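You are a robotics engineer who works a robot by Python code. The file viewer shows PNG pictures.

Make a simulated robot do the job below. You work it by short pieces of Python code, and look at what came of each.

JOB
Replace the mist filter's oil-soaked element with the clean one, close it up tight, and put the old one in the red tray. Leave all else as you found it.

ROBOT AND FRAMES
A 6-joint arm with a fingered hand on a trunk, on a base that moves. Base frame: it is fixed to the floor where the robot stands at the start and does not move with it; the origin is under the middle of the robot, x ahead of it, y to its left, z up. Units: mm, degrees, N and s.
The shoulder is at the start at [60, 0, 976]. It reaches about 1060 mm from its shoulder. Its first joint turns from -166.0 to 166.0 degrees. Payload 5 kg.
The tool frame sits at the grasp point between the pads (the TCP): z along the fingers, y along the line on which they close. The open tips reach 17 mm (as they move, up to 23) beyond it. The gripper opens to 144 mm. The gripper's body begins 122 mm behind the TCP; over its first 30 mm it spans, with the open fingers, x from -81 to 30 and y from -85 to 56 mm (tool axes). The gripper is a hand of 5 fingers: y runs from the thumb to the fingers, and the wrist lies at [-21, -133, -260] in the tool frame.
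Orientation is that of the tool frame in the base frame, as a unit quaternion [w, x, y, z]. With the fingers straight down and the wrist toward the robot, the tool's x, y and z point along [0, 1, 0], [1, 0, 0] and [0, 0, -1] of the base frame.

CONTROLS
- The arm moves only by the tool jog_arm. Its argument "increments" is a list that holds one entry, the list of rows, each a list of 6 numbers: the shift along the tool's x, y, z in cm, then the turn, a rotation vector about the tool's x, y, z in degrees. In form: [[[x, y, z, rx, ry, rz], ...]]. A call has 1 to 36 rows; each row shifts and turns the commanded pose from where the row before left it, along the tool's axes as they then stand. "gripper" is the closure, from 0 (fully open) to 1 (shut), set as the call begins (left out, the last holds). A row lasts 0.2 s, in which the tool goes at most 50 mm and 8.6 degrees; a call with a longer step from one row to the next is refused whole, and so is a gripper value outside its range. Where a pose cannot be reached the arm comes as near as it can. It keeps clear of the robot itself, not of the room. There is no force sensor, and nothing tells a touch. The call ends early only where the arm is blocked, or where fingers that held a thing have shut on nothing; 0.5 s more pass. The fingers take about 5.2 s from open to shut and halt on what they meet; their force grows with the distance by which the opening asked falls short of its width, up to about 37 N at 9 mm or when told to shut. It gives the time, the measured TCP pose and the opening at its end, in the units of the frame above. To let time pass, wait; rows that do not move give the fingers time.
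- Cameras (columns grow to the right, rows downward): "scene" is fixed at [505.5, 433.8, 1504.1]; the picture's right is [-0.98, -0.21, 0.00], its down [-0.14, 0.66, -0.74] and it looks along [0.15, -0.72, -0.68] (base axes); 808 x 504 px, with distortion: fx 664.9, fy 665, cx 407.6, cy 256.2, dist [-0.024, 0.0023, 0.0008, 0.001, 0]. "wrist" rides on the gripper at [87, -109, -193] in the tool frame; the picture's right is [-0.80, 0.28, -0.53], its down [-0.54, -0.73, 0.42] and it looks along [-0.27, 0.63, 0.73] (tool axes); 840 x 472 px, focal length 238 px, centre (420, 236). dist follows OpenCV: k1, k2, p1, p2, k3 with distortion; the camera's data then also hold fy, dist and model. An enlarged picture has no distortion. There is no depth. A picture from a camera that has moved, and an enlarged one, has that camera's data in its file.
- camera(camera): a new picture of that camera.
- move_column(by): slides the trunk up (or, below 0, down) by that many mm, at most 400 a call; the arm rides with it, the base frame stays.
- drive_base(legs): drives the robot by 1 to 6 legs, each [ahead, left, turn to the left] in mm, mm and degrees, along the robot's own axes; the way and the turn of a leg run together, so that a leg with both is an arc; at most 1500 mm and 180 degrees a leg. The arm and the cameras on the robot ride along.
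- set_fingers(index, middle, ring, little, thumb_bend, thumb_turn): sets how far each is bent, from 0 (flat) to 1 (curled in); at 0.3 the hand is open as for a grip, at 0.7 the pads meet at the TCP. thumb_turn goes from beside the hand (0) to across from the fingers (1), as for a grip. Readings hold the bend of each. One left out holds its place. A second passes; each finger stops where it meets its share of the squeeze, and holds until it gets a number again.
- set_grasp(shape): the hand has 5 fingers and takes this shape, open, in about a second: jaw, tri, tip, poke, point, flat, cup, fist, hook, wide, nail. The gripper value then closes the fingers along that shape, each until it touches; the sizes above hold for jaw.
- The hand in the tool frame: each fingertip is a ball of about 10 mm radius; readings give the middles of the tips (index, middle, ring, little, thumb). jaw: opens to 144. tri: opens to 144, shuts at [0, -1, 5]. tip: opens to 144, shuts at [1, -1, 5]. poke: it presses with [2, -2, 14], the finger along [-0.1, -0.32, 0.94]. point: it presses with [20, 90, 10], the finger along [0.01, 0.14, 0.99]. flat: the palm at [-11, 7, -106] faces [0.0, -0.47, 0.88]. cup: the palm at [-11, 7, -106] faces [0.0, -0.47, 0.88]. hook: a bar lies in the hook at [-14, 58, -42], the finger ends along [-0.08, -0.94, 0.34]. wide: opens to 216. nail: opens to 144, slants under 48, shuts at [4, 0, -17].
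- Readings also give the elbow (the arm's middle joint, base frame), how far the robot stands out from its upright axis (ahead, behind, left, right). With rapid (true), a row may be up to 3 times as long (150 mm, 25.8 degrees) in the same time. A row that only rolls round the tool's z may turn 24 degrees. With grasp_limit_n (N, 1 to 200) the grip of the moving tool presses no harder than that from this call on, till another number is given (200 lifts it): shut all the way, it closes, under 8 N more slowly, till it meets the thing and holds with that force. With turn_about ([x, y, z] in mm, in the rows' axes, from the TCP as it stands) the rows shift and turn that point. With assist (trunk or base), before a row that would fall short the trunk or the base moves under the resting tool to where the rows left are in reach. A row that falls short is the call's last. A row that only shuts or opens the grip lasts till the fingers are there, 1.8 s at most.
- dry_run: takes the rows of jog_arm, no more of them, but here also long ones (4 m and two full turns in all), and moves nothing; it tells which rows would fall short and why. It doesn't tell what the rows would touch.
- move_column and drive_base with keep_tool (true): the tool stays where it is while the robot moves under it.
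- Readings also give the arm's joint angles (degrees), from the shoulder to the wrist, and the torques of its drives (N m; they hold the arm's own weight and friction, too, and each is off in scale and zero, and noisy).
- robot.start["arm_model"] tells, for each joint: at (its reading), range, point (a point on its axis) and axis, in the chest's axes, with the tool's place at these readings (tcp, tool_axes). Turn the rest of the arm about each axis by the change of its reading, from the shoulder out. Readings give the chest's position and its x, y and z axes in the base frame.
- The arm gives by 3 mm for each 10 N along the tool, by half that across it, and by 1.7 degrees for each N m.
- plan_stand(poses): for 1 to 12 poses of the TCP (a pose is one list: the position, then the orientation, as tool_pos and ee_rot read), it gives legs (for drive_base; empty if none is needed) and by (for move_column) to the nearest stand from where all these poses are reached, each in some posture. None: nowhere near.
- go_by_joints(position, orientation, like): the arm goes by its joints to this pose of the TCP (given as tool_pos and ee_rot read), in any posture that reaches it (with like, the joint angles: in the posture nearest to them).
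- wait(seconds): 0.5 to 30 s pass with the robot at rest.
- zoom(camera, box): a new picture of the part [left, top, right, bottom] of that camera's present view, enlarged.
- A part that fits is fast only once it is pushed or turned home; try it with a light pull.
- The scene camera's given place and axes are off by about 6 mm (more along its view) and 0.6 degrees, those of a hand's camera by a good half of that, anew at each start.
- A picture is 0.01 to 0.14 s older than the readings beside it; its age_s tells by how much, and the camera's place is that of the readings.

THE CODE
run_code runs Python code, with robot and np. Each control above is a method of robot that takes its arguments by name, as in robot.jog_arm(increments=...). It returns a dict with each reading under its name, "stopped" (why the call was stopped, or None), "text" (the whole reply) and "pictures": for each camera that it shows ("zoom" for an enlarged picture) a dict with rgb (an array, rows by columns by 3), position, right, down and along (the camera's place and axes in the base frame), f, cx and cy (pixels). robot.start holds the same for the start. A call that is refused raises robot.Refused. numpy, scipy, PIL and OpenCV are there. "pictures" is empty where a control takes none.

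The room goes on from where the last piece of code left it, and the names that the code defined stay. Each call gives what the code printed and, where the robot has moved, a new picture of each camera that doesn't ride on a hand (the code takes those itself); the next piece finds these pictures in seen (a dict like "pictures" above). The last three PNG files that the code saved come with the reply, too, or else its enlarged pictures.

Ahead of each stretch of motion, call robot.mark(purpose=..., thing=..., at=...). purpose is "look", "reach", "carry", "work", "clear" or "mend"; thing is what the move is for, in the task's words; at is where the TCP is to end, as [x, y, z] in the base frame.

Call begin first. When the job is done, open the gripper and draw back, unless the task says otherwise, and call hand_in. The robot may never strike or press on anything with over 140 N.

Request:
begin()

```text
The code runs in /workdir/runs/start0.
time: 0.0
tool_pos: [428.9, -180.0, 1047.7]
ee_rot: [0.0, 0.707, 0.707, 0.001]
grip_width: 143.8
shape: jaw
bend: [0.3, 0.3, 0.3, 0.3, 0.3, 0.97]
fingertips: [[8.2, 81.2, 4.9], [-15.8, 81.8, 5.8], [-38.5, 83.0, 0.1], [-60.6, 79.9, -26.4], [-1.0, -83.1, 3.5]]
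joint angles: [40.4, -23.1, 0.0, 119.6, 9.5, 66.7, -68.5]
joint torques: [1.89, -9.37, 1.24, -16.8, 2.38, -1.12, -0.04]
elbow: [-17.7, 64.1, 1313.8]
trunk travel left (down, up): [-385.0, 205.0]
robot x, y, heading: [4.8, -1.3, -0.2]
stands out: [537.0, 319.0, 319.0, 319.0]
chest position: [-0.9, -0.2, 974.9]
chest axes: [[1.0, 0.0, -0.0001], [0.0, 1.0, -0.0001], [0.0001, 0.0001, 1.0]]
at 0 s; pictures: scene
```

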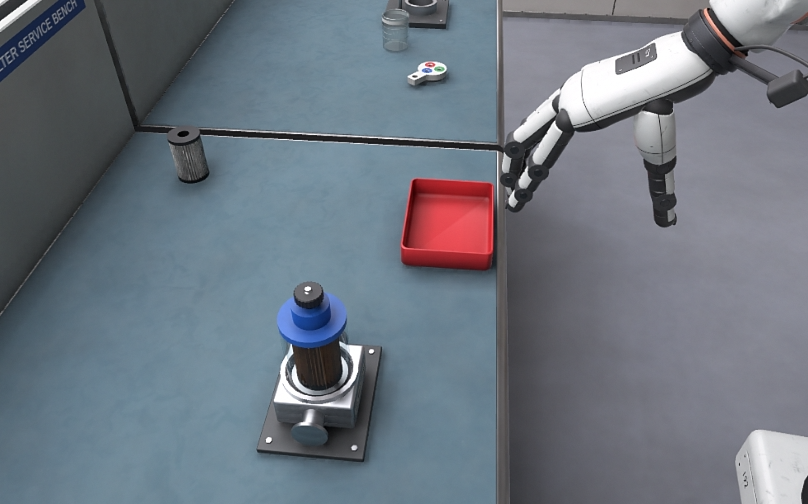

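```python
from PIL import Image
import cv2
print({k:v for k,v in robot.start.items() if k not in('pictures',)})
p=robot.start['pictures']['scene']
print({k:v for k,v in p.items() if k!='rgb'})
def save(p,n): Image.fromarray(p['rgb']).save(n)
z1=robot.zoom(camera='scene',box=[230,265,410,475])
save(z1['pictures']['zoom'],'z1.png');print({k:v for k,v in z1['pictures']['zoom'].items() if k!='rgb'})
z2=robot.zoom(camera='scene',box=[130,110,250,200])
save(z2['pictures']['zoom'],'z2.png')
w=robot.camera(camera='wrist')
save(w['pictures']['wrist'],'w.png')
print({k:v for k,v in w['pictures']['wrist'].items() if k!='rgb'})
```

```text
{'stopped': None, 'text': 'time: 0.0\ntool_pos: [428.9, -180.0, 1047.7]\nee_rot: [0.0, 0.707, 0.707, 0.001]\ngrip_width: 143.8\nshape: jaw\nbend: [0.3, 0.3, 0.3, 0.3, 0.3, 0.97]\nfingertips: [[8.2, 81.2, 4.9], [-15.8, 81.8, 5.8], [-38.5, 83.0, 0.1], [-60.6, 79.9, -26.4], [-1.0, -83.1, 3.5]]\njoint angles: [40.4, -23.1, 0.0, 119.6, 9.5, 66.7, -68.5]\njoint torques: [1.89, -9.37, 1.24, -16.8, 2.38, -1.12, -0.04]\nelbow: [-17.7, 64.1, 1313.8]\ntrunk travel left (down, up): [-385.0, 205.0]\nrobot x, y, heading: [4.8, -1.3, -0.2]\nstands out: [537.0, 319.0, 319.0, 319.0]\nchest position: [-0.9, -0.2, 974.9]\nchest axes: [[1.0, 0.0, -0.0001], [0.0, 1.0, -0.0001], [0.0001, 0.0001, 1.0]]', 'time': 0.0, 'tool_pos': [428.9, -180.0, 1047.7], 'ee_rot': [0.0, 0.707, 0.707, 0.001], 'grip_width': 143.8, 'shape': 'jaw', 'bend': [0.3, 0.3, 0.3, 0.3, 0.3, 0.97], 'fingertips': [[8.2, 81.2, 4.9], [-15.8, 81.8, 5.8], [-38.5, 83.0, 0.1], [-60.6, 79.9, -26.4], [-1.0, -83.1, 3.5]], 'joint angles': [40.4, -23.1, 0.0, 119.6, 9.5, 66.7, -68.5], 'joint torques': [1.89, -9.37, 1.24, -16.8, 2.38, -1.12, -0.04], 'elbow': [-17.7, 64.1, 1313.8], 'trunk travel left (down, up)': [-385.0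, 205.0], 'robot x, y, heading': [4.8, -1.3, -0.2], 'stands out': [537.0, 319.0, 319.0, 319.0], 'chest position': [-0.9, -0.2, 974.9], 'chest axes': [[1.0, 0.0, -0.0001], [0.0, 1.0, -0.0001], [0.0001, 0.0001, 1.0]], 'arm_model': {'at': [40.42, -23.06, 0.0, 119.61, 9.52, 66.73, -68.48], 'range': [[-164.0, 164.0], [-84.0, 118.0], [0.0, 0.0], [2.0, 147.0], [-164.0, 164.0], [-164.0, 164.0], [-172.0, 172.0]], 'point': [[59.9, -0.1, -171.4], [59.9, -0.1, 0.3], [28.2, 26.8, 97.9], [-18.2, 66.3, 341.0], [84.5, -21.1, 364.9], [295.5, -200.8, 333.1], [337.6, -200.8, 277.2]], 'axis': [[0.0001, 0.0001, -1.0], [0.6483, 0.7614, 0.0002], [0.0, 0.0, 0.0], [0.6483, 0.7614, 0.0002], [0.7564, -0.6441, -0.1141], [0.9444, 0.3174, 0.0853], [0.6018, -0.0002, -0.7987]], 'slides': [False, False, False, False, False, False, False], 'tcp': [428.8, -179.5, 72.9], 'tool_axes': [[0.0003, 1.0, 0.0], [1.0, -0.0003, 0.0], [0.0, 0.0, -1.0]]}}
{'position': array([ 505.5,  433.8, 1504.1]), 'right': array([-0.9787, -0.2055,  0.    ]), 'down': array([-0.139 ,  0.6623, -0.7363]), 'along': array([ 0.1513, -0.7205, -0.6767]), 'f': 664.9, 'cx': 407.6, 'cy': 256.2, 'fy': 665.0, 'dist': array([-0.024 ,  0.0023,  0.0008,  0.001 ,  0.    ]), 'model': 'radial', 'age_s': 0.109}
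{'position': array([ 505.5,  433.8, 1504.1]), 'right': array([-0.9787, -0.2055,  0.    ]), 'down': array([-0.139 ,  0.6623, -0.7363]), 'along': array([ 0.1513, -0.7205, -0.6767]), 'f': 1597.7, 'cx': 615.4, 'cy': -21.2, 'age_s': 0.109}
{'position': array([ 319.8,  -93.3, 1239.5]), 'right': array([ 0.2835, -0.7965,  0.5341]), 'down': array([-0.7259, -0.5422, -0.4232]), 'along': array([ 0.6266, -0.2677, -0.732 ]), 'f': 238.0, 'cx': 420.0, 'cy': 236.0, 'age_s': 0.105}
at 0 s; pictures: z1.png, z2.png, w.png
```

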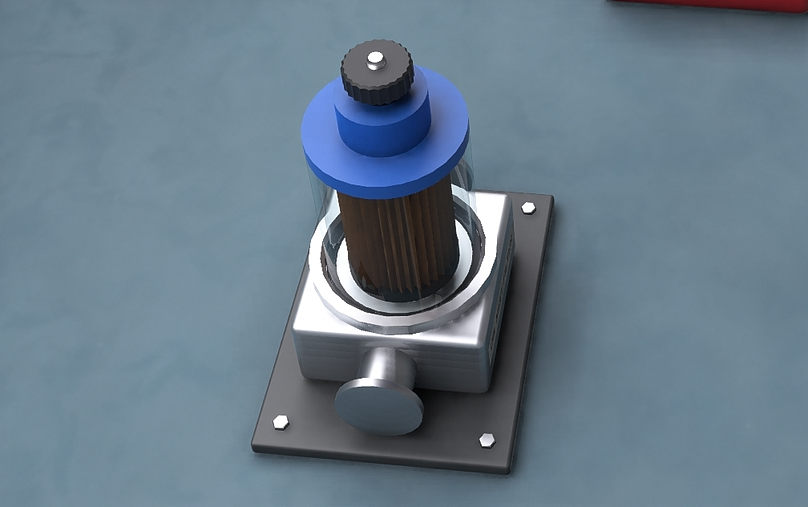

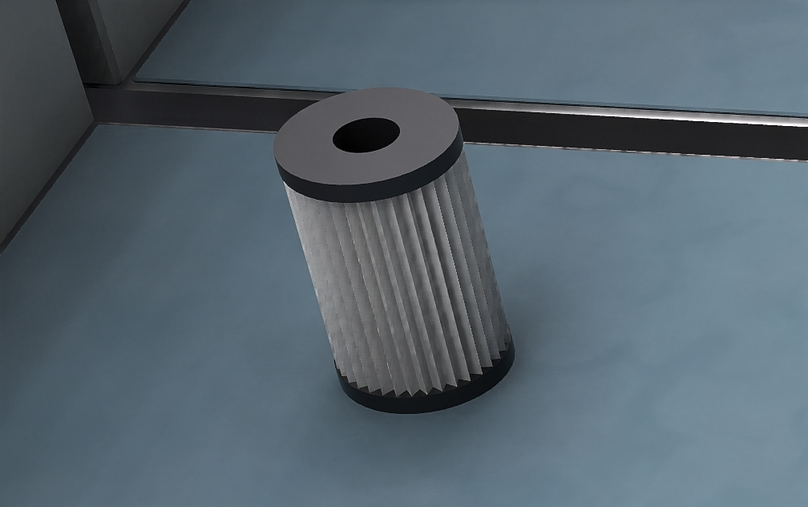

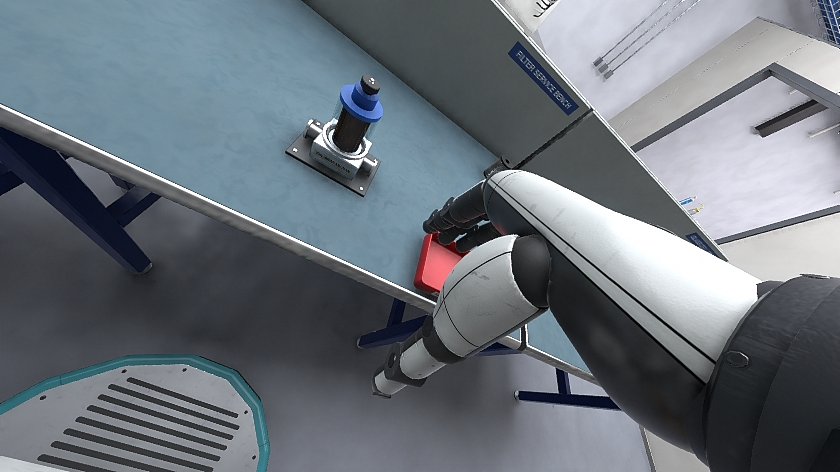

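```python
def zoom(cam,box,n):
    p=robot.zoom(camera=cam,box=box)['pictures']['zoom']; save(p,n); return p
za=zoom('scene',[250,270,385,355],'za.png')
zb=zoom('wrist',[270,65,410,205],'zb.png')
zc=zoom('wrist',[320,65,410,125],'zc.png')
for p in (za,zb,zc): print(p['rgb'].shape,{k:v for k,v in p.items() if k!='rgb'})
```

```text
(507, 808, 3) {'position': array([ 505.5,  433.8, 1504.1]), 'right': array([-0.9787, -0.2055,  0.    ]), 'down': array([-0.139 ,  0.6623, -0.7363]), 'along': array([ 0.1513, -0.7205, -0.6767]), 'f': 3957.8, 'cx': 941.3, 'cy': -82.3, 'age_s': 0.109}
(472, 840, 3) {'position': array([ 319.8,  -93.3, 1239.5]), 'right': array([ 0.2835, -0.7965,  0.5341]), 'down': array([-0.7259, -0.5422, -0.4232]), 'along': array([ 0.6266, -0.2677, -0.732 ]), 'f': 802.4, 'cx': 689.7, 'cy': 576.5, 'age_s': 0.105}
(472, 840, 3) {'position': array([ 319.8,  -93.3, 1239.5]), 'right': array([ 0.2835, -0.7965,  0.5341]), 'down': array([-0.7259, -0.5422, -0.4232]), 'along': array([ 0.6266, -0.2677, -0.732 ]), 'f': 1872.2, 'cx': 852.7, 'cy': 1345.2, 'age_s': 0.105}
at 0 s; pictures: za.png, zb.png, zc.png
```

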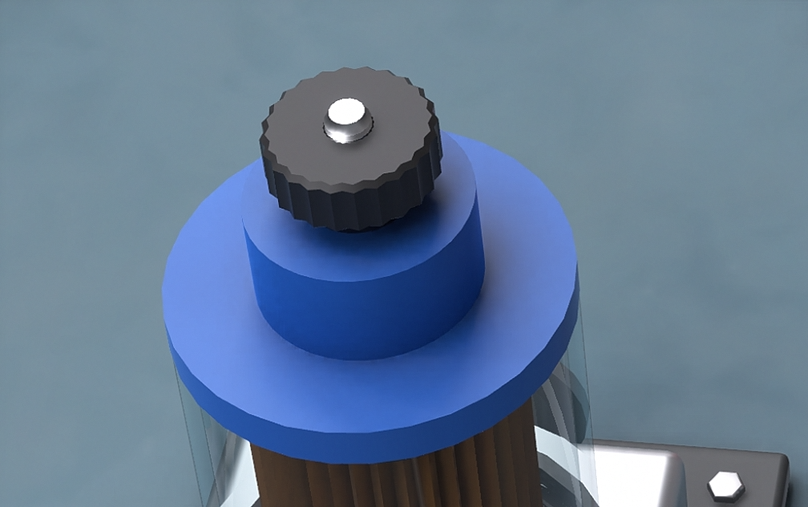

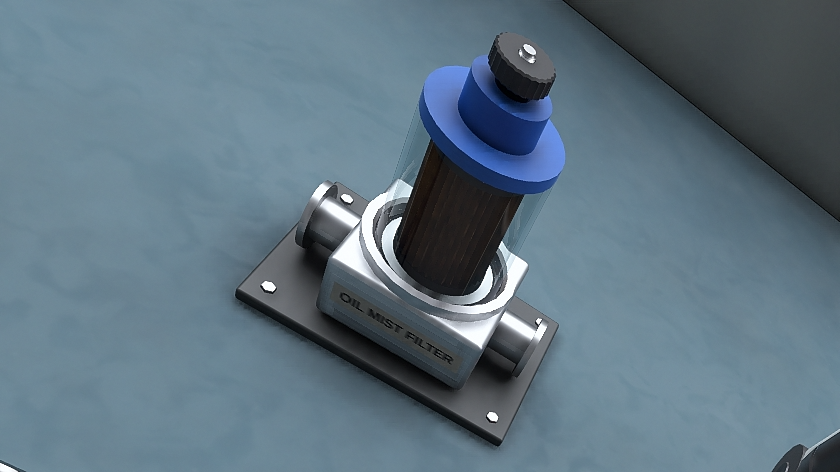

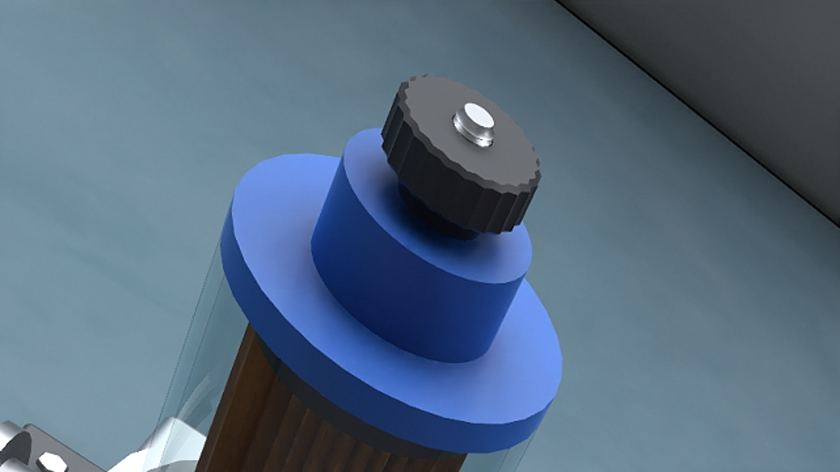

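```python
np.set_printoptions(precision=2,suppress=True,linewidth=150)
def ray(p,u,v):
    if 'dist' in p:
        K=np.array([[p['f'],0,p['cx']],[0,p.get('fy',p['f']),p['cy']],[0,0,1]])
        x,y=cv2.undistortPoints(np.array([[[u,v]]],float),K,np.array(p['dist']))[0,0]
    else: x=(u-p['cx'])/p['f'];y=(v-p['cy'])/p['f']
    d=p['right']*x+p['down']*y+p['along']; return np.array(p['position'],float),d/np.linalg.norm(d)
def tri(*rs):
    A=np.zeros((3,3));b=np.zeros(3)
    for o,d in rs:
        M=np.eye(3)-np.outer(d,d);A+=M;b+=M@o
    X=np.linalg.solve(A,b)
    return X,[round(float(np.linalg.norm(np.cross(X-o,d))),2) for o,d in rs]
def onz(p,u,v,z):
    o,d=ray(p,u,v);return o+d*(z-o[2])/d[2]
def proj(p,X):
    X=np.atleast_2d(X)-p['position'];x=X@p['right']/(X@p['along']);y=X@p['down']/(X@p['along'])
    if 'dist' in p:
        k1,k2,p1,p2,k3=p['dist'];r=x*x+y*y;s=1+k1*r+k2*r*r
        x,y=x*s+2*p1*x*y+p2*(r+2*x*x),y*s+p1*(r+2*y*y)+2*p2*x*y
    return np.c_[x*p['f']+p['cx'],y*p['f']+p['cy']]
Z1=z1['pictures']['zoom'];Z2=z2['pictures']['zoom'];S0=robot.start['pictures']['scene'];W0=w['pictures']['wrist']
print('stud',tri(ray(za,346.5,111),ray(zc,479,115.5)))
for a,b in [((280,422),(347,198)),((487,440),(268.5,286.5)),((528,207),(492,417)),((511,468),(236,293)),((553,196),(501,441))]:
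    print(tri(ray(Z1,*a),ray(zb,*b)))
zd=zoom('wrist',[455,140,535,190],'zd.png')
ze=zoom('scene',[380,165,520,280],'ze.png')
zf=zoom('wrist',[380,215,480,315],'zf.png')
```

```text
stud (array([ 699.48,   -2.17, 1034.1 ]), [2.15, 2.15])
(array([740.06,  71.11, 860.06]), [2.23, 2.23])
(array([644.83,  60.52, 859.43]), [2.03, 2.03])
(array([659.44, -74.69, 859.52]), [1.84, 1.84])
(array([631.36,  69.8 , 855.51]), [2.01, 2.01])
(array([649.31, -86.75, 857.09]), [2.19, 2.19])
at 0 s; pictures: zd.png, ze.png, zf.png
```

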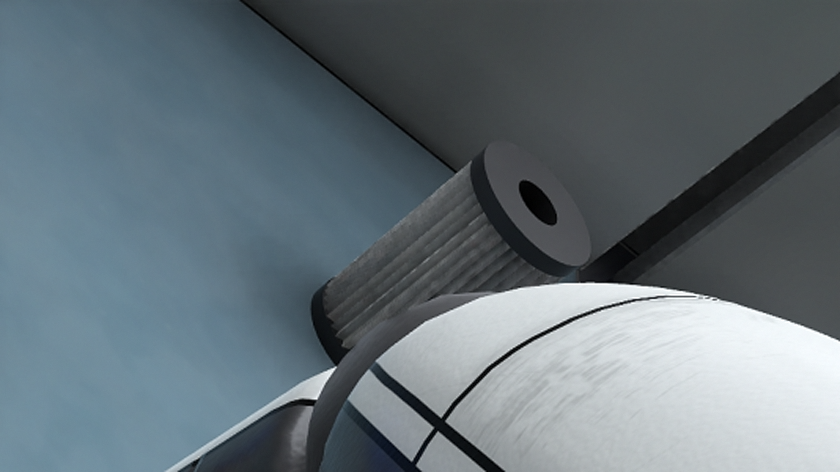

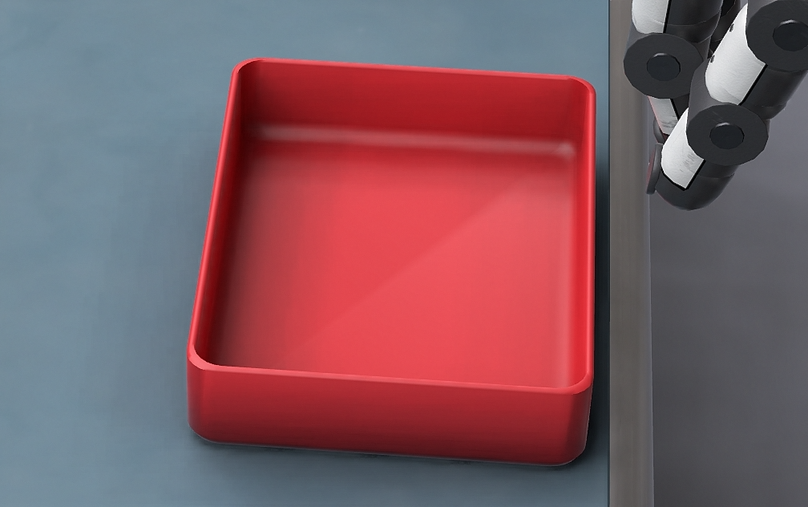

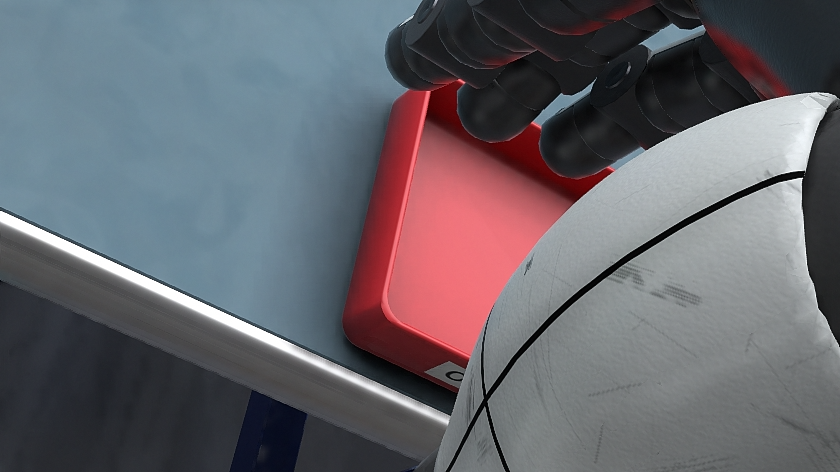

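```python
from scipy.optimize import least_squares
from scipy.spatial.transform import Rotation as Rot
print('clean top',tri(ray(Z2,366,135),ray(zd,538,203)))
def circ(p,pts,z):
    P=np.array([onz(p,u,v,z)[:2] for u,v in pts])
    r=least_squares(lambda q:np.linalg.norm(P-q[:2],axis=1)-q[2],[*P.mean(0),20]);return r.x,np.abs(r.fun).max()
def circ_ax(p,pts,xy,z0=1000):
    def f(q):
        P=np.array([onz(p,u,v,q[0])[:2] for u,v in pts]);return np.linalg.norm(P-xy,axis=1)-q[1]
    r=least_squares(f,[z0,20]);return r.x,round(np.abs(r.fun).max(),2)
ax=onz(za,346.5,111,1034.1)[:2];print(ax)
print('nut top',circ_ax(za,[(260,137),(438,115),(345,68),(352,193),(290,181),(420,168),(283,92)],ax))
print('nut bottom',circ_ax(za,[(268,189),(298,219),(356,231),(400,219),(437,180)],ax))
print('boss top',circ_ax(za,[(243,215),(270,257),(350,282),(420,263),(465,222),(477,185),(450,136)],ax))
print('boss bot',circ_ax(za,[(257,305),(290,343),(360,359),(430,340),(470,308),(484,275)],ax))
print('lid top',circ_ax(za,[(162,295),(200,380),(270,422),(350,433),(450,412),(540,350),(578,260),(530,172),(205,195)],ax))
print('lid bot',circ_ax(za,[(205,411),(270,451),(350,464),(450,445),(540,384),(575,325)],ax))
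print('ring top',circ_ax(Z1,[(309,255),(330,301),(395,326),(460,305),(497,250)],ax,910))
print('elem bot',circ_ax(Z1,[(351,270),(370,294),(400,302),(435,294),(458,265)],ax,910))
for z in (930,935,940):
    print(z,circ(Z2,[(274,150),(300,178),(350,185),(410,172),(458,130),(440,97),(385,87),(310,105)],z),circ(Z2,[(332,140),(365,153),(400,131),(370,117)],z))
for z in (845,850,855):
    print(z,circ(Z2,[(341,387),(370,408),(410,414),(470,400),(505,375),(515,355)],z))
for z in (880,885,890):
    print([onz(ze,*q,z) for q in [(235,58),(597,77),(592,395),(185,364)]])
print([onz(ze,*q,850) for q in [(220,443),(560,466),(608,400),(650,400)]])
print([onz(S0,*q,850) for q in [(138,132),(0,340),(500,150),(497,500)]])
```

```text
clean top (array([1046.74, -388.93,  931.6 ]), [2.15, 2.15])
[697.81   0.33]
nut top (array([1029.67,   14.92]), np.float64(0.59))
nut bottom (array([956.65,  53.5 ]), np.float64(9.2))
boss top (array([1013.94,   19.82]), np.float64(0.25))
boss bot (array([994.67,  20.08]), np.float64(0.24))
lid top (array([994.22,  35.82]), np.float64(0.41))
lid bot (array([985.93,  35.66]), np.float64(0.34))
ring top (array([907.63,  43.44]), np.float64(0.84))
elem bot (array([899.68,  25.37]), np.float64(0.71))
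930 (array([1046.01, -387.57,   25.92]), np.float64(0.2537588470032617)) (array([1046.15, -387.53,    9.58]), np.float64(0.12502124405765258))
935 (array([1041.3 , -380.42,   25.7 ]), np.float64(0.2515487890348034)) (array([1041.45, -380.37,    9.49]), np.float64(0.12393239867933659))
940 (array([1036.6 , -373.27,   25.47]), np.float64(0.2493387310736246)) (array([1036.74, -373.22,    9.41]), np.float64(0.12284355330500318))
845 (array([1050.66, -394.46,   26.11]), np.float64(0.2224365713564076))
850 (array([1046.52, -388.18,   25.91]), np.float64(0.22074914460424466))
855 (array([1042.38, -381.9 ,   25.71]), np.float64(0.21906171803539465))
[array([ 676.46, -411.68,  880.  ]), array([ 547.12, -427.04,  880.  ]), array([ 529.76, -258.1 ,  880.  ]), array([ 658.77, -246.01,  880.  ])]
[array([ 675.09, -404.9 ,  885.  ]), array([ 546.78, -420.14,  885.  ]), array([ 529.57, -252.55,  885.  ]), array([ 657.55, -240.57,  885.  ])]
[array([ 673.72, -398.13,  890.  ]), array([ 546.45, -413.25,  890.  ]), array([ 529.37, -247.01,  890.  ]), array([ 656.32, -235.12,  890.  ])]
[array([ 646.78, -243.39,  850.  ]), array([ 537.19, -255.36,  850.  ]), array([ 525.47, -290.  ,  850.  ]), array([ 511.88, -292.85,  850.  ])]
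[array([1206.46, -491.2 ,  850.  ]), array([1134.15,    1.51,  850.  ]), array([ 549.29, -566.7 ,  850.  ]), array([483.69,  85.26, 850.  ])]
at 0 s; pictures: none, as the robot has not moved
```

```python
AM=robot.start['arm_model']
q0=np.array(AM['at']);PT=np.array(AM['point']);AXS=np.array(AM['axis']);RNG=np.array(AM['range'])
R0=np.array([[0,1,0],[1,0,0],[0,0,-1.]]).T
def fk(q):
    R=np.eye(3);t=np.zeros(3)
    for i in range(7):
        if i==2: continue
        Ri=Rot.from_rotvec(AXS[i]/np.linalg.norm(AXS[i])*np.radians(q[i]-q0[i])).as_matrix()
        t=t+R@(PT[i]-Ri@PT[i]);R=R@Ri
    return R@np.array(AM['tcp'])+t,R@np.array(AM['tool_axes']).T
IDX=[0,1,3,4,5,6]
def ik(p,R,qs):
    def f(x):
        q=np.zeros(7);q[IDX]=x;a,B=fk(q)
        return np.r_[a-p,300*Rot.from_matrix(B@R.T).as_rotvec()]
    r=least_squares(f,np.array(qs)[IDX]);q=np.zeros(7);q[IDX]=r.x
    return q,np.linalg.norm(r.fun)
def Rz(a): return Rot.from_euler('z',a,degrees=True).as_matrix()
def RY(psi): return Rz(psi)@R0
print('legs',[onz(W0,*q,0) for q in [(145,270),(360,346),(518,396)]])
print('base rim',[onz(W0,*q,250) for q in [(140,357),(230,372),(268,440)]])
for chest in ([130,-220,1100],[150,-250,1100]):
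    chest=np.array(chest,float);print(chest)
    qm,e=ik(np.array([700,-2,1035])-chest,RY(0),q0)
    for sg in (-1,1):
        q=qm
        for psi in range(0,sg*220,sg*30):
            q,e=ik(np.array([700,-2,1035])-chest,RY(psi),q);print(psi,q,round(e,1))
    for P,psi in [([1046,-389,915],-10),([1046,-389,1000],-10),([600,-330,920],0),([700,-2,1170],0),([700,-2,1170],20),([620,-150,870],0)]:
        print(P,ik(np.array(P)-chest,RY(psi),qm))
```

```text
legs [array([491.56, 412.47,   0.  ]), array([ 576.08, -463.78,    0.  ]), array([  717.11, -1587.36,     0.  ])]
base rim [array([272.08, 153.97, 250.  ]), array([309.54, -52.08, 250.  ]), array([ 198.06, -247.5 ,  250.  ])]
[ 130. -220. 1100.]
0 [-27.57   0.89   0.   117.13 -41.1   37.38  40.43] 0.0
-30 [-34.73   7.33   0.   109.61 -59.45  62.99  70.73] 0.0
-60 [-37.22  17.4    0.    96.58 -64.54  89.61  83.93] 0.0
-90 [-35.7   28.25   0.    80.99 -67.55 115.16  91.55] 0.0
-120 [-31.64  37.93   0.    65.9  -71.46 139.9   96.95] 0.0
-150 [-26.24  44.24   0.    55.56 -73.41 160.32 104.96] 0.0
-180 [-20.4   44.45   0.    55.2  -51.59 153.71 137.31] 0.0
-210 [-14.95  38.45   0.    65.06 -20.84 129.57 178.13] 0.0
0 [-27.57   0.89   0.   117.13 -41.1   37.38  40.43] 0.0
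30 [-18.16   1.12   0.   116.87   8.23  30.71 -31.77] 0.0
60 [-11.26   7.88   0.   108.92  26.64  51.75 -87.14] 0.0
90 [  -9.06   18.07    0.     95.65   18.62   77.84 -119.98] 0.0
120 [ -10.77   28.91    0.     80.      2.19  103.81 -148.95] 0.0
150 [ -14.95   38.45    0.     65.06  -20.84  129.57 -181.87] 0.0
180 [ -20.4    44.45    0.     55.2   -51.59  153.71 -222.69] 0.0
210 [ -26.24   44.24    0.     55.56  -73.41  160.32 -255.04] 0.0
[1046, -389, 915] (array([ 13.03,  62.46,   0.  ,  40.52,  -9.35,  46.65, -16.75]), np.float64(5.863057999732745e-13))
[1046, -389, 1000] (array([ 13.03,  61.22,   0.  ,  30.9 , -13.63,  59.56, -19.87]), np.float64(4.321868693657361e-13))
[600, -330, 920] (array([  25.38,   -6.27,    0.  ,  143.76, -113.39,  -19.69,  103.65]), np.float64(2.449576330738689e-13))
[700, -2, 1170] (array([-27.57,  -4.08,   0.  , 103.1 , -36.93,  57.6 ,  21.7 ]), np.float64(5.755173774079995e-13))
[700, -2, 1170] (array([-21.24,  -4.78,   0.  , 103.82, -14.57,  51.24, -11.72]), np.float64(2.2412569540393608e-12))
[620, -150, 870] (array([  -9.32,    0.95,    0.  ,  146.13, -125.3 ,    7.75,  129.07]), np.float64(6.197523549295031e-12))
[ 150. -250. 1100.]
0 [-32.43   0.53   0.   117.53 -45.05  40.09  46.27] 0.0
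-30 [-39.13   7.64   0.   109.23 -60.48  66.26  73.16] 0.0
-60 [-41.06  17.92   0.    95.86 -64.84  92.59  85.46] 0.0
-90 [-39.12  28.64   0.    80.39 -67.59 117.72  92.91] 0.0
-120 [-34.79  37.88   0.    65.99 -70.93 141.58  98.81] 0.0
-150 [-29.24  43.38   0.    56.98 -69.86 158.66 109.81] 0.0
-180 [-23.36  42.78   0.    57.99 -46.06 149.14 143.96] 0.0
-210 [-17.97  36.38   0.    68.39 -17.14 125.58 182.76] 0.0
0 [-32.43   0.53   0.   117.53 -45.05  40.09  46.27] 0.0
30 [-22.92  -0.15   0.   118.28   2.45  29.44 -22.15] 0.0
60 [-15.43   5.98   0.   111.23  26.68  48.56 -82.42] 0.0
90 [ -12.65   15.93    0.     98.57   20.33   74.46 -116.62] 0.0
120 [ -13.98   26.72    0.     83.26    4.72  100.23 -145.46] 0.0
150 [ -17.97   36.38    0.     68.39  -17.14  125.58 -177.24] 0.0
180 [ -23.36   42.78    0.     57.99  -46.06  149.14 -216.04] 0.0
210 [ -29.24   43.38    0.     56.98  -69.86  158.66 -250.19] 0.0
[1046, -389, 915] (array([ 11.04,  55.35,   0.  ,  53.3 ,  -9.19,  39.91, -12.04]), np.float64(3.023173243573058e-13))
[1046, -389, 1000] (array([ 11.04,  52.12,   0.  ,  47.01, -12.56,  51.13, -14.94]), np.float64(5.147375744048328e-10))
[600, -330, 920] (array([  21.53,  -11.36,    0.  ,  148.58, -116.48,  -17.2 ,  108.51]), np.float64(1.5760962684348198e-10))
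[700, -2, 1170] (array([-32.43,  -4.45,   0.  , 103.49, -40.53,  59.84,  26.78]), np.float64(1.4785089807976722e-13))
[700, -2, 1170] (array([-26.12,  -5.79,   0.  , 104.85, -18.85,  51.54,  -4.9 ]), np.float64(2.629960972039018e-13))
[620, -150, 870] (array([ -15.87,   -0.89,    0.  ,  148.26, -111.85,   11.59,  119.11]), np.float64(3.732024754495196e-13))
at 0 s; pictures: none, as the robot has not moved
```

```python
for chest in ([130,-150,975],[130,-220,975]):
    chest=np.array(chest,float);print(chest)
    qm,e=ik(np.array([700,-2,1035])-chest,RY(0),q0)
    for sg in (-1,1):
        q=qm
        for psi in range(0,sg*190,sg*30):
            q,e=ik(np.array([700,-2,1035])-chest,RY(psi),q);print(psi,q,round(e,1))
    for P,psi in [([1046,-389,925],-20),([1046,-389,1000],-20),([600,-330,930],0),([600,-330,930],-20),([700,-2,1170],0),([700,-2,1170],20),([740,-170,872],0),([740,-170,872],-20),([850,-150,970],0),([600,150,872],30),([800,150,872],30)]:
        q,e=ik(np.array(P)-chest,RY(psi),qm);print(P,psi,q,round(e,1))
def quat(R):
    x,y,z,w_=Rot.from_matrix(R).as_quat();return [w_,x,y,z]
print(robot.plan_stand(poses=[[*P,*quat(RY(s))] for P,s in [([1046,-389,925],-20),([1046,-389,1000],-20),([700,-2,1035],-100),([700,-2,1035],110),([600,-330,930],0)]])['text'])
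```

```text
[ 130. -150.  975.]
0 [-18.59  -8.39   0.   108.82 -29.6   52.63  12.36] 0.0
-30 [-27.07  -2.97   0.   103.34 -55.21  73.32  48.47] 0.0
-60 [-30.74   7.23   0.    91.84 -68.16 100.14  65.21] 0.0
-90 [-29.92  18.98   0.    76.73 -78.52 128.77  71.67] 0.0
-120 [ -26.15   30.13    0.     60.64 -103.03  170.37   59.88] 0.0
-150 [-20.88  30.21   0.    61.36 -97.01 180.    78.7 ] 32.5
-180 [-14.84  31.76   0.    58.9  -79.46 180.   107.95] 32.9
0 [-18.59  -8.39   0.   108.82 -29.6   52.63  12.36] 0.0
30 [ -8.83  -6.36   0.   106.81   3.5   53.45 -43.81] 0.0
60 [ -2.72   2.04   0.    97.89  14.1   73.9  -89.41] 0.0
90 [  -1.59   13.38    0.     84.18    6.56   99.87 -124.04] 0.0
120 [  -4.16   25.03    0.     68.2   -12.36  128.53 -159.06] 0.0
150 [  -8.92   35.11    0.     52.94  -57.88  173.65 -217.4 ] 0.0
180 [ -14.84   31.76    0.     58.9   -79.46  180.   -252.05] 32.9
[1046, -389, 925] -20 [ 16.43  68.26   0.    11.77 -22.62  72.53 -16.06] 11.0
[1046, -389, 1000] -20 [ 16.42  63.2    0.    11.77 -23.8   76.03 -17.3 ] 27.7
[600, -330, 930] 0 [ 36.02 -13.76   0.   128.76  22.57  45.18 -69.9 ] 0.0
[600, -330, 930] -20 [ 29.08 -18.03   0.   132.39   2.38  34.15 -25.72] 0.0
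[700, -2, 1170] 0 [-18.59  -6.69   0.    88.23 -33.32  74.82  -0.3 ] 0.0
[700, -2, 1170] 20 [-11.88  -6.19   0.    87.73 -14.72  72.82 -29.37] 0.0
[740, -170, 872] 0 [  5.65   2.68   0.   120.95   4.28  22.9  -19.78] 0.0
[740, -170, 872] -20 [ -0.77   2.49   0.   121.16 -38.32  28.22  38.53] 0.0
[850, -150, 970] 0 [  2.31  13.88   0.    92.63  -8.67  42.45 -14.71] 0.0
[600, 150, 872] 30 [-35.14  -4.31   0.   128.59 -15.07  22.07   7.53] 0.0
[800, 150, 872] 30 [-23.04  21.88   0.    95.93   2.09  29.79 -21.87] 0.0
[ 130. -220.  975.]
0 [-27.57  -3.96   0.   104.37 -36.91  56.05  22.85] 0.0
-30 [-34.73   2.82   0.    97.01 -58.73  79.31  52.81] 0.0
-60 [-37.22  13.74   0.    83.72 -70.82 107.2   66.07] 0.0
-90 [-35.7   26.05   0.    66.72 -83.89 138.61  68.44] 0.0
-120 [ -31.7    33.49    0.     55.97 -109.91  180.     55.77] 16.5
-150 [-26.4   33.19   0.    57.   -93.16 180.    85.22] 44.6
-180 [-20.45  35.3    0.    53.45 -75.33 180.   115.09] 37.1
0 [-27.57  -3.96   0.   104.37 -36.91  56.05  22.85] 0.0
30 [-18.16  -3.72   0.   104.12  -3.08  50.86 -30.37] 0.0
60 [-11.26   3.42   0.    96.33  13.36  68.4  -79.38] 0.0
90 [  -9.06   14.48    0.     82.74    8.97   94.26 -115.45] 0.0
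120 [ -10.77   26.82    0.     65.59   -7.82  123.57 -149.97] 0.0
150 [ -14.95   38.85    0.     46.97  -49.    167.91 -204.47] 0.0
180 [ -20.45   35.3     0.     53.45  -75.33  180.   -244.91] 37.1
[1046, -389, 925] -20 [ 11.21  64.73   0.    17.5  -26.02  72.06 -10.05] 0.0
[1046, -389, 1000] -20 [ 11.21  62.68   0.    11.77 -28.14  78.96 -13.09] 16.4
[600, -330, 930] 0 [ 25.36 -20.04   0.   133.99  16.41  40.4  -53.73] 0.0
[600, -330, 930] -20 [ 16.9  -23.02   0.   136.26 -12.61  34.62  -3.13] 0.0
[700, -2, 1170] 0 [-27.57  -2.22   0.    83.63 -39.76  77.84   8.09] 0.0
[700, -2, 1170] 20 [-21.24  -2.94   0.    84.39 -20.98  72.46 -18.73] 0.0
[740, -170, 872] 0 [ -3.94   2.52   0.   121.13 -12.83  22.63   4.14] 0.0
[740, -170, 872] -20 [-10.26   3.51   0.   119.99 -47.26  33.68  51.33] 0.0
[850, -150, 970] 0 [ -5.29  14.18   0.    92.25 -16.4   42.78  -2.6 ] 0.0
[600, 150, 872] 30 [-43.02   2.5    0.   121.15 -28.02  24.85  24.53] 0.0
[800, 150, 872] 30 [-29.41  26.59   0.    89.    -7.34  31.78  -9.25] 0.0
legs: [[375.0, 0.0, 0.0]]
by: 200.0
at 0 s; pictures: scene
```

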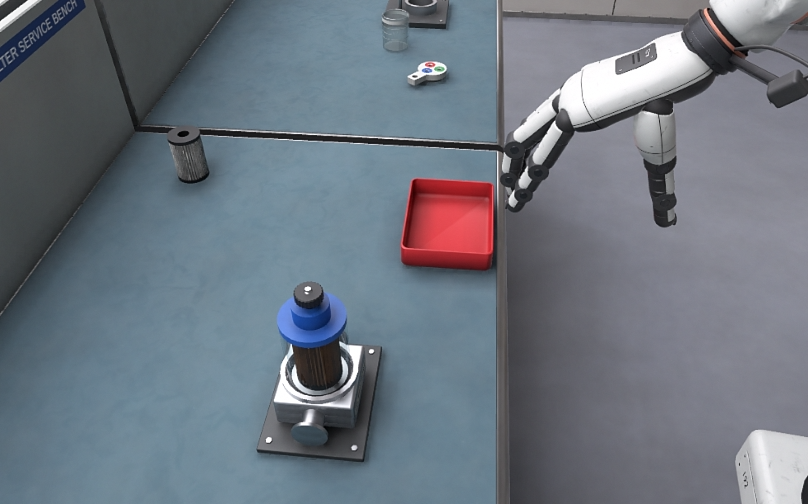

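```python
robot.mark(purpose='reach',thing='knurled nut of the mist filter',at=[700,-2,1035])
r=robot.drive_base(legs=[[190,-190,0]]);print(r['text'])
r=robot.set_grasp(shape='tri');print(r['text'])
w1=robot.camera(camera='wrist');W1=w1['pictures']['wrist'];save(W1,'w.png')
```

```text
time: 2.0
tool_pos: [621.3, -371.4, 1047.0]
ee_rot: [-0.001, 0.708, 0.706, 0.0]
grip_width: 143.9
shape: jaw
bend: [0.3, 0.3, 0.3, 0.3, 0.3, 0.97]
fingertips: [[8.2, 81.2, 4.9], [-15.8, 81.8, 5.8], [-38.5, 83.0, 0.1], [-60.6, 79.9, -26.4], [-1.0, -83.1, 3.5]]
joint angles: [40.4, -23.0, 0.0, 119.6, 9.5, 66.8, -68.5]
joint torques: [1.53, -9.61, 1.32, -16.65, 2.5, -1.2, -0.04]
elbow: [175.9, -123.5, 1317.8]
trunk travel left (down, up): [-385.0, 205.0]
robot x, y, heading: [190.7, -188.0, -0.2]
stands out: [537.0, 319.0, 319.0, 319.0]
chest position: [193.2, -191.6, 976.1]
chest axes: [[1.0, -0.0031, 0.0001], [0.0031, 1.0, -0.0003], [-0.0001, 0.0003, 1.0]]
time: 2.9
tool_pos: [621.5, -371.7, 1046.9]
ee_rot: [-0.001, 0.709, 0.706, 0.0]
grip_width: 142.1
shape: tri
bend: [0.31, 0.3, 0.94, 0.93, 0.31, 0.97]
fingertips: [[11.9, 80.1, 5.4], [-12.8, 82.1, 5.9], [-35.7, -10.6, -75.2], [-52.9, -11.7, -81.3], [-1.0, -83.1, 3.5]]
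joint angles: [40.4, -23.1, 0.0, 119.6, 9.5, 66.7, -68.4]
joint torques: [1.54, -9.25, 1.32, -16.92, 2.37, -1.17, -0.07]
elbow: [175.9, -123.5, 1317.8]
trunk travel left (down, up): [-385.0, 205.0]
robot x, y, heading: [190.8, -188.1, -0.2]
stands out: [537.0, 319.0, 319.0, 319.0]
chest position: [193.5, -191.9, 976.1]
chest axes: [[1.0, -0.0031, -0.0001], [0.0031, 1.0, -0.0001], [0.0001, 0.0001, 1.0]]
at 3 s; pictures: scene, w.png
```

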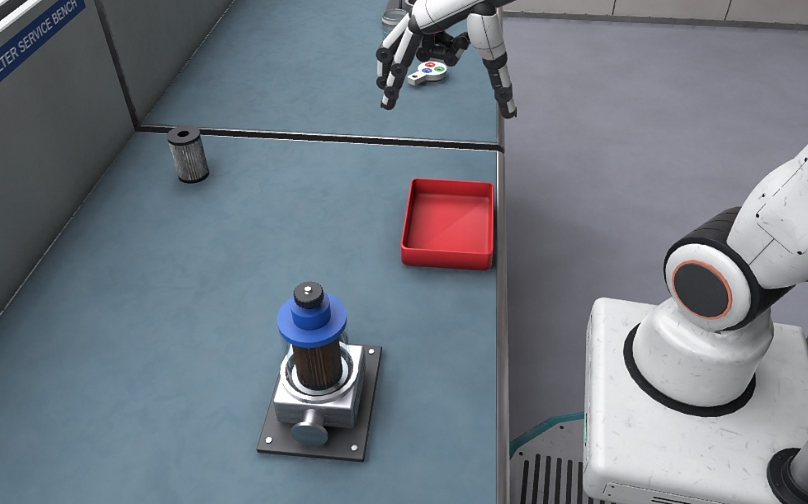

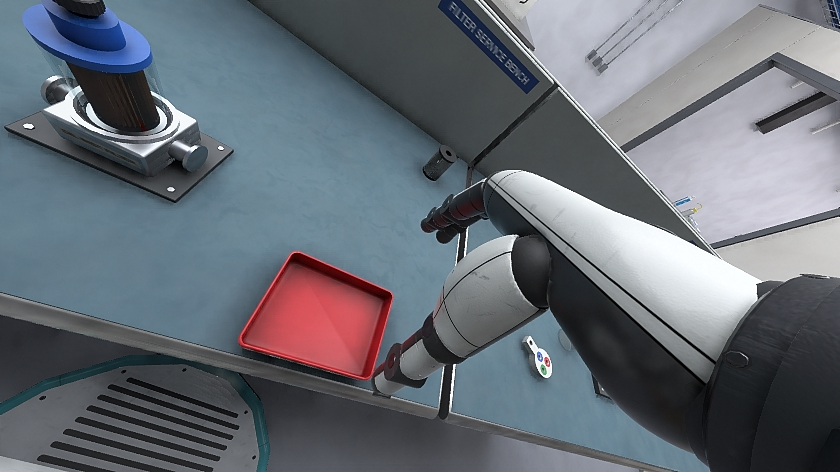

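```python
def pose(r):
    w_,x,y,z=r['ee_rot'];return np.array(r['tool_pos'],float),Rot.from_quat([x,y,z,w_]).as_matrix()
def zoomat(cam,P,X,half,n=None):
    u,v=proj(P,np.array(X,float))[0];H,Wd=P['rgb'].shape[:2];hv=half*H/Wd
    u=np.clip(u,half,Wd-half);v=np.clip(v,hv,H-hv)
    p=robot.zoom(camera=cam,box=[float(u-half),float(v-hv),float(u+half),float(v+hv)])['pictures']['zoom']
    if n: save(p,n)
    return p
a1=zoomat('wrist',W1,[659,-75,859.5],70,'a1.png')
a2=zoomat('wrist',W1,[645,60,859.5],70,'a2.png')
a3=zoomat('wrist',W1,[1046,-389,900],50,'a3.png')
print(proj(a1,np.array([659.44,-74.69,859.5])),proj(a2,np.array([644.83,60.52,859.43])),proj(a3,np.array([1046.74,-388.93,931.6])))
```

```text
[[420.44 233.93]] [[170.16 235.06]] [[484.39 164.96]]
at 3 s; pictures: a1.png, a2.png, a3.png
```

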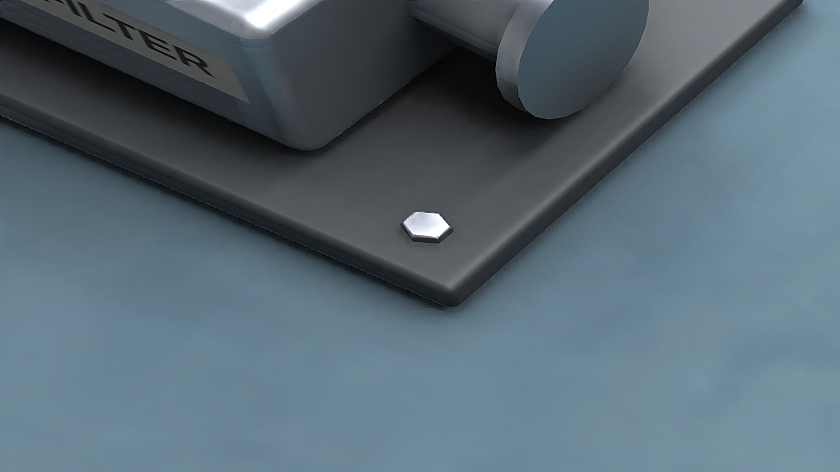

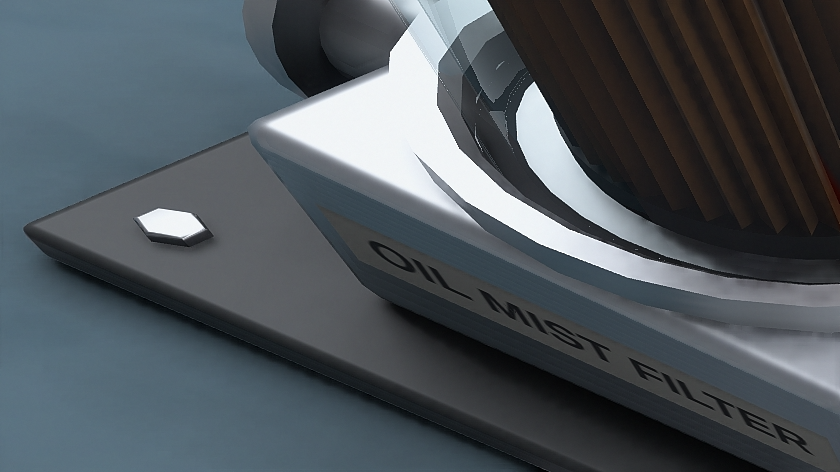

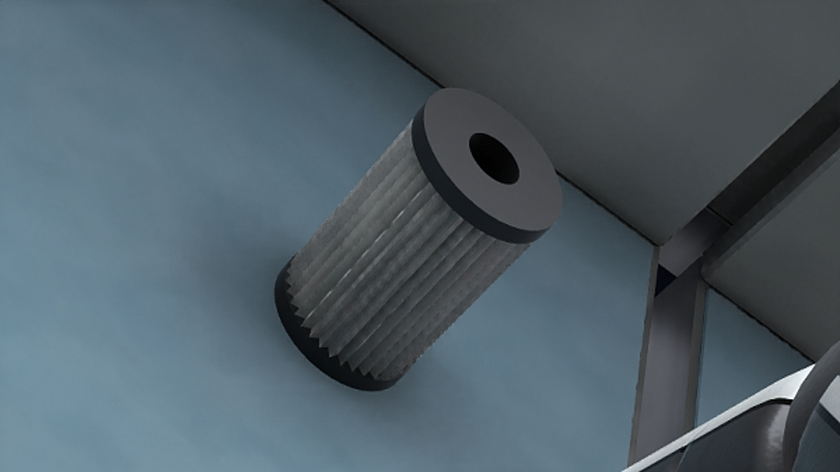

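```python
from scipy.interpolate import CubicSpline, PchipInterpolator
OBS=[] # (name, pic, u, v, iswrist, poseid)
def slim(p): return {k:v for k,v in p.items() if k!='rgb'}
def ob(n,p,u,v,pid): OBS.append((n,slim(p),u,v,pid))
ob('stud',za,346.5,111,'S');ob('stud',zc,479,115.5,0)
for n,a,b in [('bPP',(280,421.5),(347,198)),('bMP',(487,440),(268.5,286.5)),('bMM',(528,207),(492,417))]:
    ob(n,Z1,*a,'S');ob(n,zb,*b,0)
ob('clean',Z2,366,135,'S');ob('clean',zd,538,203,0)
ob('bMM',a1,427,224.5,1);ob('bMP',a2,171.5,223,1);ob('clean',a3,494,158.5,1)
def psi_of(R): 
    M=R@R0.T;return np.degrees(np.arctan2(M[1,0],M[0,0]))
CMD=[np.array([621.4,-371.6,1047.0]),RY(0.15)]
def rows_from(poses,start=None):
    p,R=start or CMD;rows=[]
    for p2,R2 in poses:
        rows.append([*(R.T@(p2-p)/10),*Rot.from_matrix(R.T@R2).as_rotvec(degrees=True)]);p,R=p2,R2
    return [[float(x) for x in r_] for r_ in rows]
def path(wps,v=40,wv=7.5,ramp=2):
    """wps: list of (pos,psi); smooth spline from CMD, eased"""
    K=np.array([[*CMD[0],psi_of(CMD[1])]]+[[*p,s] for p,s in wps],float)
    cost=lambda D:np.maximum(np.linalg.norm(D[:,:3],axis=1)/v,np.abs(D[:,3])/wv)
    t=np.r_[0,np.cumsum(cost(np.diff(K,axis=0))+1e-6)]
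    sp=PchipInterpolator(t,K);tt=np.linspace(0,t[-1],600);D=sp(tt);s=np.r_[0,np.cumsum(cost(np.diff(D,axis=0))+1e-9)]
    n=1
    while True:
        wgt=np.array([min(1,(i+1)/(ramp+1),(n-i)/(ramp+1)) for i in range(n)])
        if wgt.sum()>=s[-1]: break
        n+=1
    ss=np.cumsum(wgt)/wgt.sum()*s[-1]
    return [(k[:3],RY(k[3])) for k in sp(np.interp(ss,s,tt))]
LOG=[]
def show(r):
    p,R=pose(r)
    print('t',r['time'],'pos',p,'err',p-CMD[0],'psi %.1f'%psi_of(R),'roterr',Rot.from_matrix(R@CMD[1].T).as_rotvec(degrees=True),'w',r['grip_width'],'stopped',r['stopped'])
    print('  tips',[r['fingertips'][i] for i in (0,1,4)],'q',r['joint angles'],'tq',r['joint torques'])
def run(poses,quiet=False,**kw):
    global CMD,last
    r=robot.jog_arm(increments=[rows_from(poses)],**kw)
    CMD=[np.array(poses[-1][0],float),poses[-1][1]];last=r;LOG.append((CMD,{k:v for k,v in r.items() if k!='pictures'}))
    if not quiet: show(r)
    if r['stopped']: print(r['text'])
    return r
def dry(poses,start=None): print(robot.dry_run(increments=[rows_from(poses,start)])['text'])
P1=path([([675,-120,1090],-65),([700,-2,1075],-100)])
print(len(P1))
dry(P1+[(np.array([700,-2,1035.]),RY(s)) for s in range(-100,141,20)])
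dry(P1+[(np.array([700,-2,1035.]),RY(s)) for s in range(-100,-160,-10)])
```

```text
16
would fall short: row 1, 2, 3, 4, 5, 6, 7, 8, 9, 10, 11, 12, 13, 14, 15, 16, 17, 18, 19, 20, 21, 22, 23, 24, 25, 26, 27, 28 (row 1: the arm would meet the robot's body; short by 4.0 mm and 1.0 degrees; another posture of the arm reaches the last pose; with assist the robot looks for a place from which the rows are in reach)
fingertips at the last pose, as now bent (base frame): [[632.0, 40.0, 1031.0], [647.0, 60.0, 1030.0], [733.0, 18.0, 1111.0], [744.0, 29.0, 1118.0], [765.0, -57.0, 1033.0]]
would fall short: row 1, 2, 3, 4, 5, 6, 7, 8, 9, 10, 11, 12, 13, 14, 15, 16, 17, 18, 19, 20, 21, 22 (row 1: the arm would meet the robot's body; short by 4.0 mm and 1.0 degrees; the last pose is in reach with the trunk moved by 100.0 mm; with assist the robot looks for a place from which the rows are in reach)
fingertips at the last pose, as now bent (base frame): [[637.0, -54.0, 1031.0], [624.0, -33.0, 1030.0], [692.0, 33.0, 1111.0], [686.0, 48.0, 1118.0], [774.0, 38.0, 1033.0]]
at 3 s; pictures: scene
```

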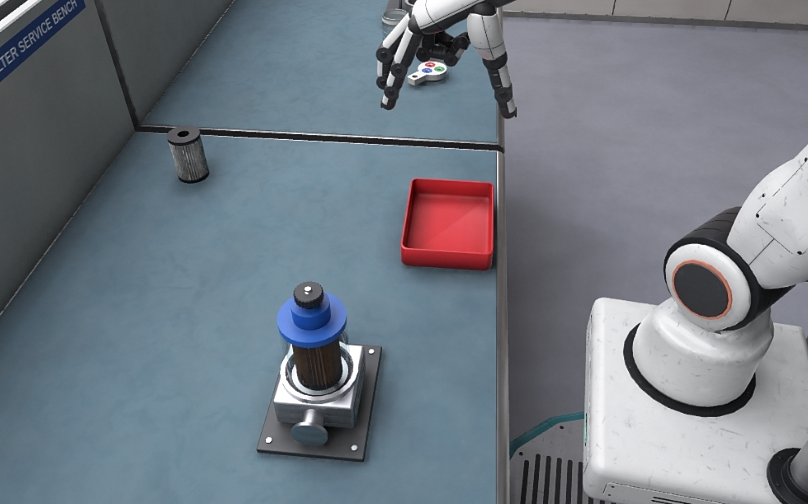

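```python
CH=np.array([193.3,-191.7,976.1])
def qs(poses,q=None):
    q=np.array(last['joint angles']) if q is None else q;out=[]
    for p,R in poses:
        q,e=ik(p-CH,R,q);out.append([*q[IDX],e])
    return np.array(out)
last=r
P1=path([([720,-230,1080],-35),([700,-2,1075],-100)])
print(qs(P1))
sw=[(np.array([700,-2,1035.]),RY(s)) for s in range(-100,141,20)]
print(len(P1));dry(P1+sw);print(qs(P1+sw)[len(P1):])
dry(P1+[(np.array([700,-2,1035.]),RY(s)) for s in range(-100,-160,-10)])
for s in (-80,-60,20,40,60):
    pp=P1+[(np.array([700,-2,1170.]),RY(s)),(np.array([620,-330,1000.]),RY(s)),(np.array([610,-330,925.]),RY(s))]
    print(s,qs(pp)[-3:]);dry(pp)
```

```text
[[ 37.63 -23.55 119.86   7.84  64.4  -62.44   0.  ]
 [ 31.47 -24.   119.39   2.61  60.65 -48.76   0.  ]
 [ 22.02 -23.4  117.75  -8.26  57.47 -27.12   0.  ]
 [ 12.63 -21.52 115.23 -21.52  58.06  -5.53   0.  ]
 [  4.21 -19.11 112.54 -34.1   62.24  12.73   0.  ]
 [ -3.19 -17.03 110.51 -44.6   68.74  27.13   0.  ]
 [ -9.85 -14.9  108.69 -53.06  76.62  38.46   0.  ]
 [-15.67 -11.87 105.99 -59.74  85.29  47.2    0.  ]
 [-20.58  -8.19 102.53 -65.04  94.26  53.92   0.  ]
 [-24.64  -4.09  98.45 -69.41 103.31  59.03   0.  ]
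 [-27.93   0.26  93.88 -73.27 112.41  62.85   0.  ]
 [-30.59   4.69  88.95 -76.99 121.66  65.51   0.  ]
 [-32.74   9.1   83.79 -80.96 131.24  67.03   0.  ]
 [-34.46  13.39  78.55 -85.69 141.53  67.19   0.  ]
 [-35.43  16.13  75.08 -89.72 149.16  66.2    0.  ]
 [-35.87  17.46  73.38 -92.21 153.41  65.18   0.  ]]
16
every row is in reach
fingertips at the last pose, as now bent (base frame): [[632.0, 40.0, 1032.0], [648.0, 60.0, 1031.0], [733.0, 18.0, 1111.0], [745.0, 29.0, 1118.0], [765.0, -57.0, 1033.0]]
[[ -35.87   17.24   79.24  -81.75  141.81   77.35    0.  ]
 [ -38.23   10.23   88.33  -75.4   123.42   75.09    0.  ]
 [ -39.15    2.7    97.29  -70.03  105.94   69.73    0.  ]
 [ -38.05   -4.7   105.29  -63.68   88.55   60.9     0.  ]
 [ -34.41  -11.07  111.51  -53.91   71.43   46.7     0.  ]
 [ -28.25  -15.18  115.19  -37.43   56.79   23.26    0.  ]
 [ -20.68  -15.9   115.82  -13.79   50.2   -12.2     0.  ]
 [ -13.76  -13.02  113.29    6.31   55.64  -50.83    0.  ]
 [  -9.08   -7.39  107.99   14.2    68.93  -82.22    0.  ]
 [  -7.03   -0.26  100.6    12.75   84.92 -107.19    0.  ]
 [  -7.22    7.3    91.91    5.63  101.62 -129.3     0.  ]
 [  -9.08   14.58   82.77   -5.77  118.79 -151.45    0.  ]
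 [ -12.08   21.02   74.06  -21.91  136.94 -176.34    0.  ]]
would fall short: row 20, 21, 22 (row 20: joint 5 at its end (1 is at the shoulder); short by 2.0 mm and 10.0 degrees; the last pose is in reach with the trunk moved by 100.0 mm; with assist the robot looks for a place from which the rows are in reach)
fingertips at the last pose, as now bent (base frame): [[637.0, -53.0, 1031.0], [624.0, -32.0, 1031.0], [693.0, 33.0, 1111.0], [687.0, 48.0, 1118.0], [774.0, 38.0, 1033.0]]
-80 [[ -38.23   13.05   65.75 -102.98  155.94   39.43    0.  ]
 [   1.89  -20.06  124.14  -63.     85.08   64.55    0.  ]
 [   1.95  -18.49  133.66  -62.09   74.36   76.06    0.  ]]
every row is in reach
fingertips at the last pose, as now bent (base frame): [[635.0, -408.0, 921.0], [611.0, -413.0, 920.0], [573.0, -327.0, 1001.0], [557.0, -327.0, 1008.0], [596.0, -249.0, 923.0]]
-60 [[-39.15   4.7   76.06 -83.98 129.11  45.25   0.  ]
 [  6.77 -26.96 129.26 -53.31  68.74  47.7    0.  ]
 [  7.02 -25.74 139.11 -54.63  57.85  59.09   0.  ]]
every row is in reach
fingertips at the last pose, as now bent (base frame): [[660.0, -395.0, 921.0], [639.0, -408.0, 920.0], [574.0, -340.0, 1001.0], [559.0, -346.0, 1008.0], [569.0, -258.0, 923.0]]
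20 [[-20.68 -14.05  95.28 -20.68  72.72 -19.45   0.  ]
 [ 39.32 -20.27 124.3   16.75  71.22 -93.06   0.  ]
 [ 40.48 -18.29 133.49  24.72  61.46 -99.33   0.  ]]
every row is in reach
fingertips at the last pose, as now bent (base frame): [[682.0, -292.0, 921.0], [691.0, -315.0, 920.0], [613.0, -368.0, 1001.0], [616.0, -384.0, 1008.0], [532.0, -358.0, 923.0]]
40 [[ -13.76  -11.29   92.8    -4.77   77.24  -50.52    0.  ]
 [  40.79  -12.51  117.73   13.55   85.98 -117.08    0.  ]
 [  41.83  -10.36  126.58   19.87   76.15 -121.86    0.  ]]
every row is in reach
fingertips at the last pose, as now bent (base frame): [[665.0, -269.0, 921.0], [681.0, -288.0, 920.0], [625.0, -365.0, 1001.0], [634.0, -378.0, 1008.0], [546.0, -383.0, 923.0]]
60 [[  -9.08   -5.75   87.45    2.66   89.25  -78.98    0.  ]
 [  39.68   -4.99  110.49    5.74  100.3  -137.92    0.  ]
 [  40.58   -2.91  119.17   11.26   89.68 -140.73    0.  ]]
every row is in reach
fingertips at the last pose, as now bent (base frame): [[640.0, -254.0, 921.0], [662.0, -266.0, 920.0], [636.0, -357.0, 1001.0], [649.0, -367.0, 1008.0], [568.0, -402.0, 923.0]]
at 3 s; pictures: scene
```

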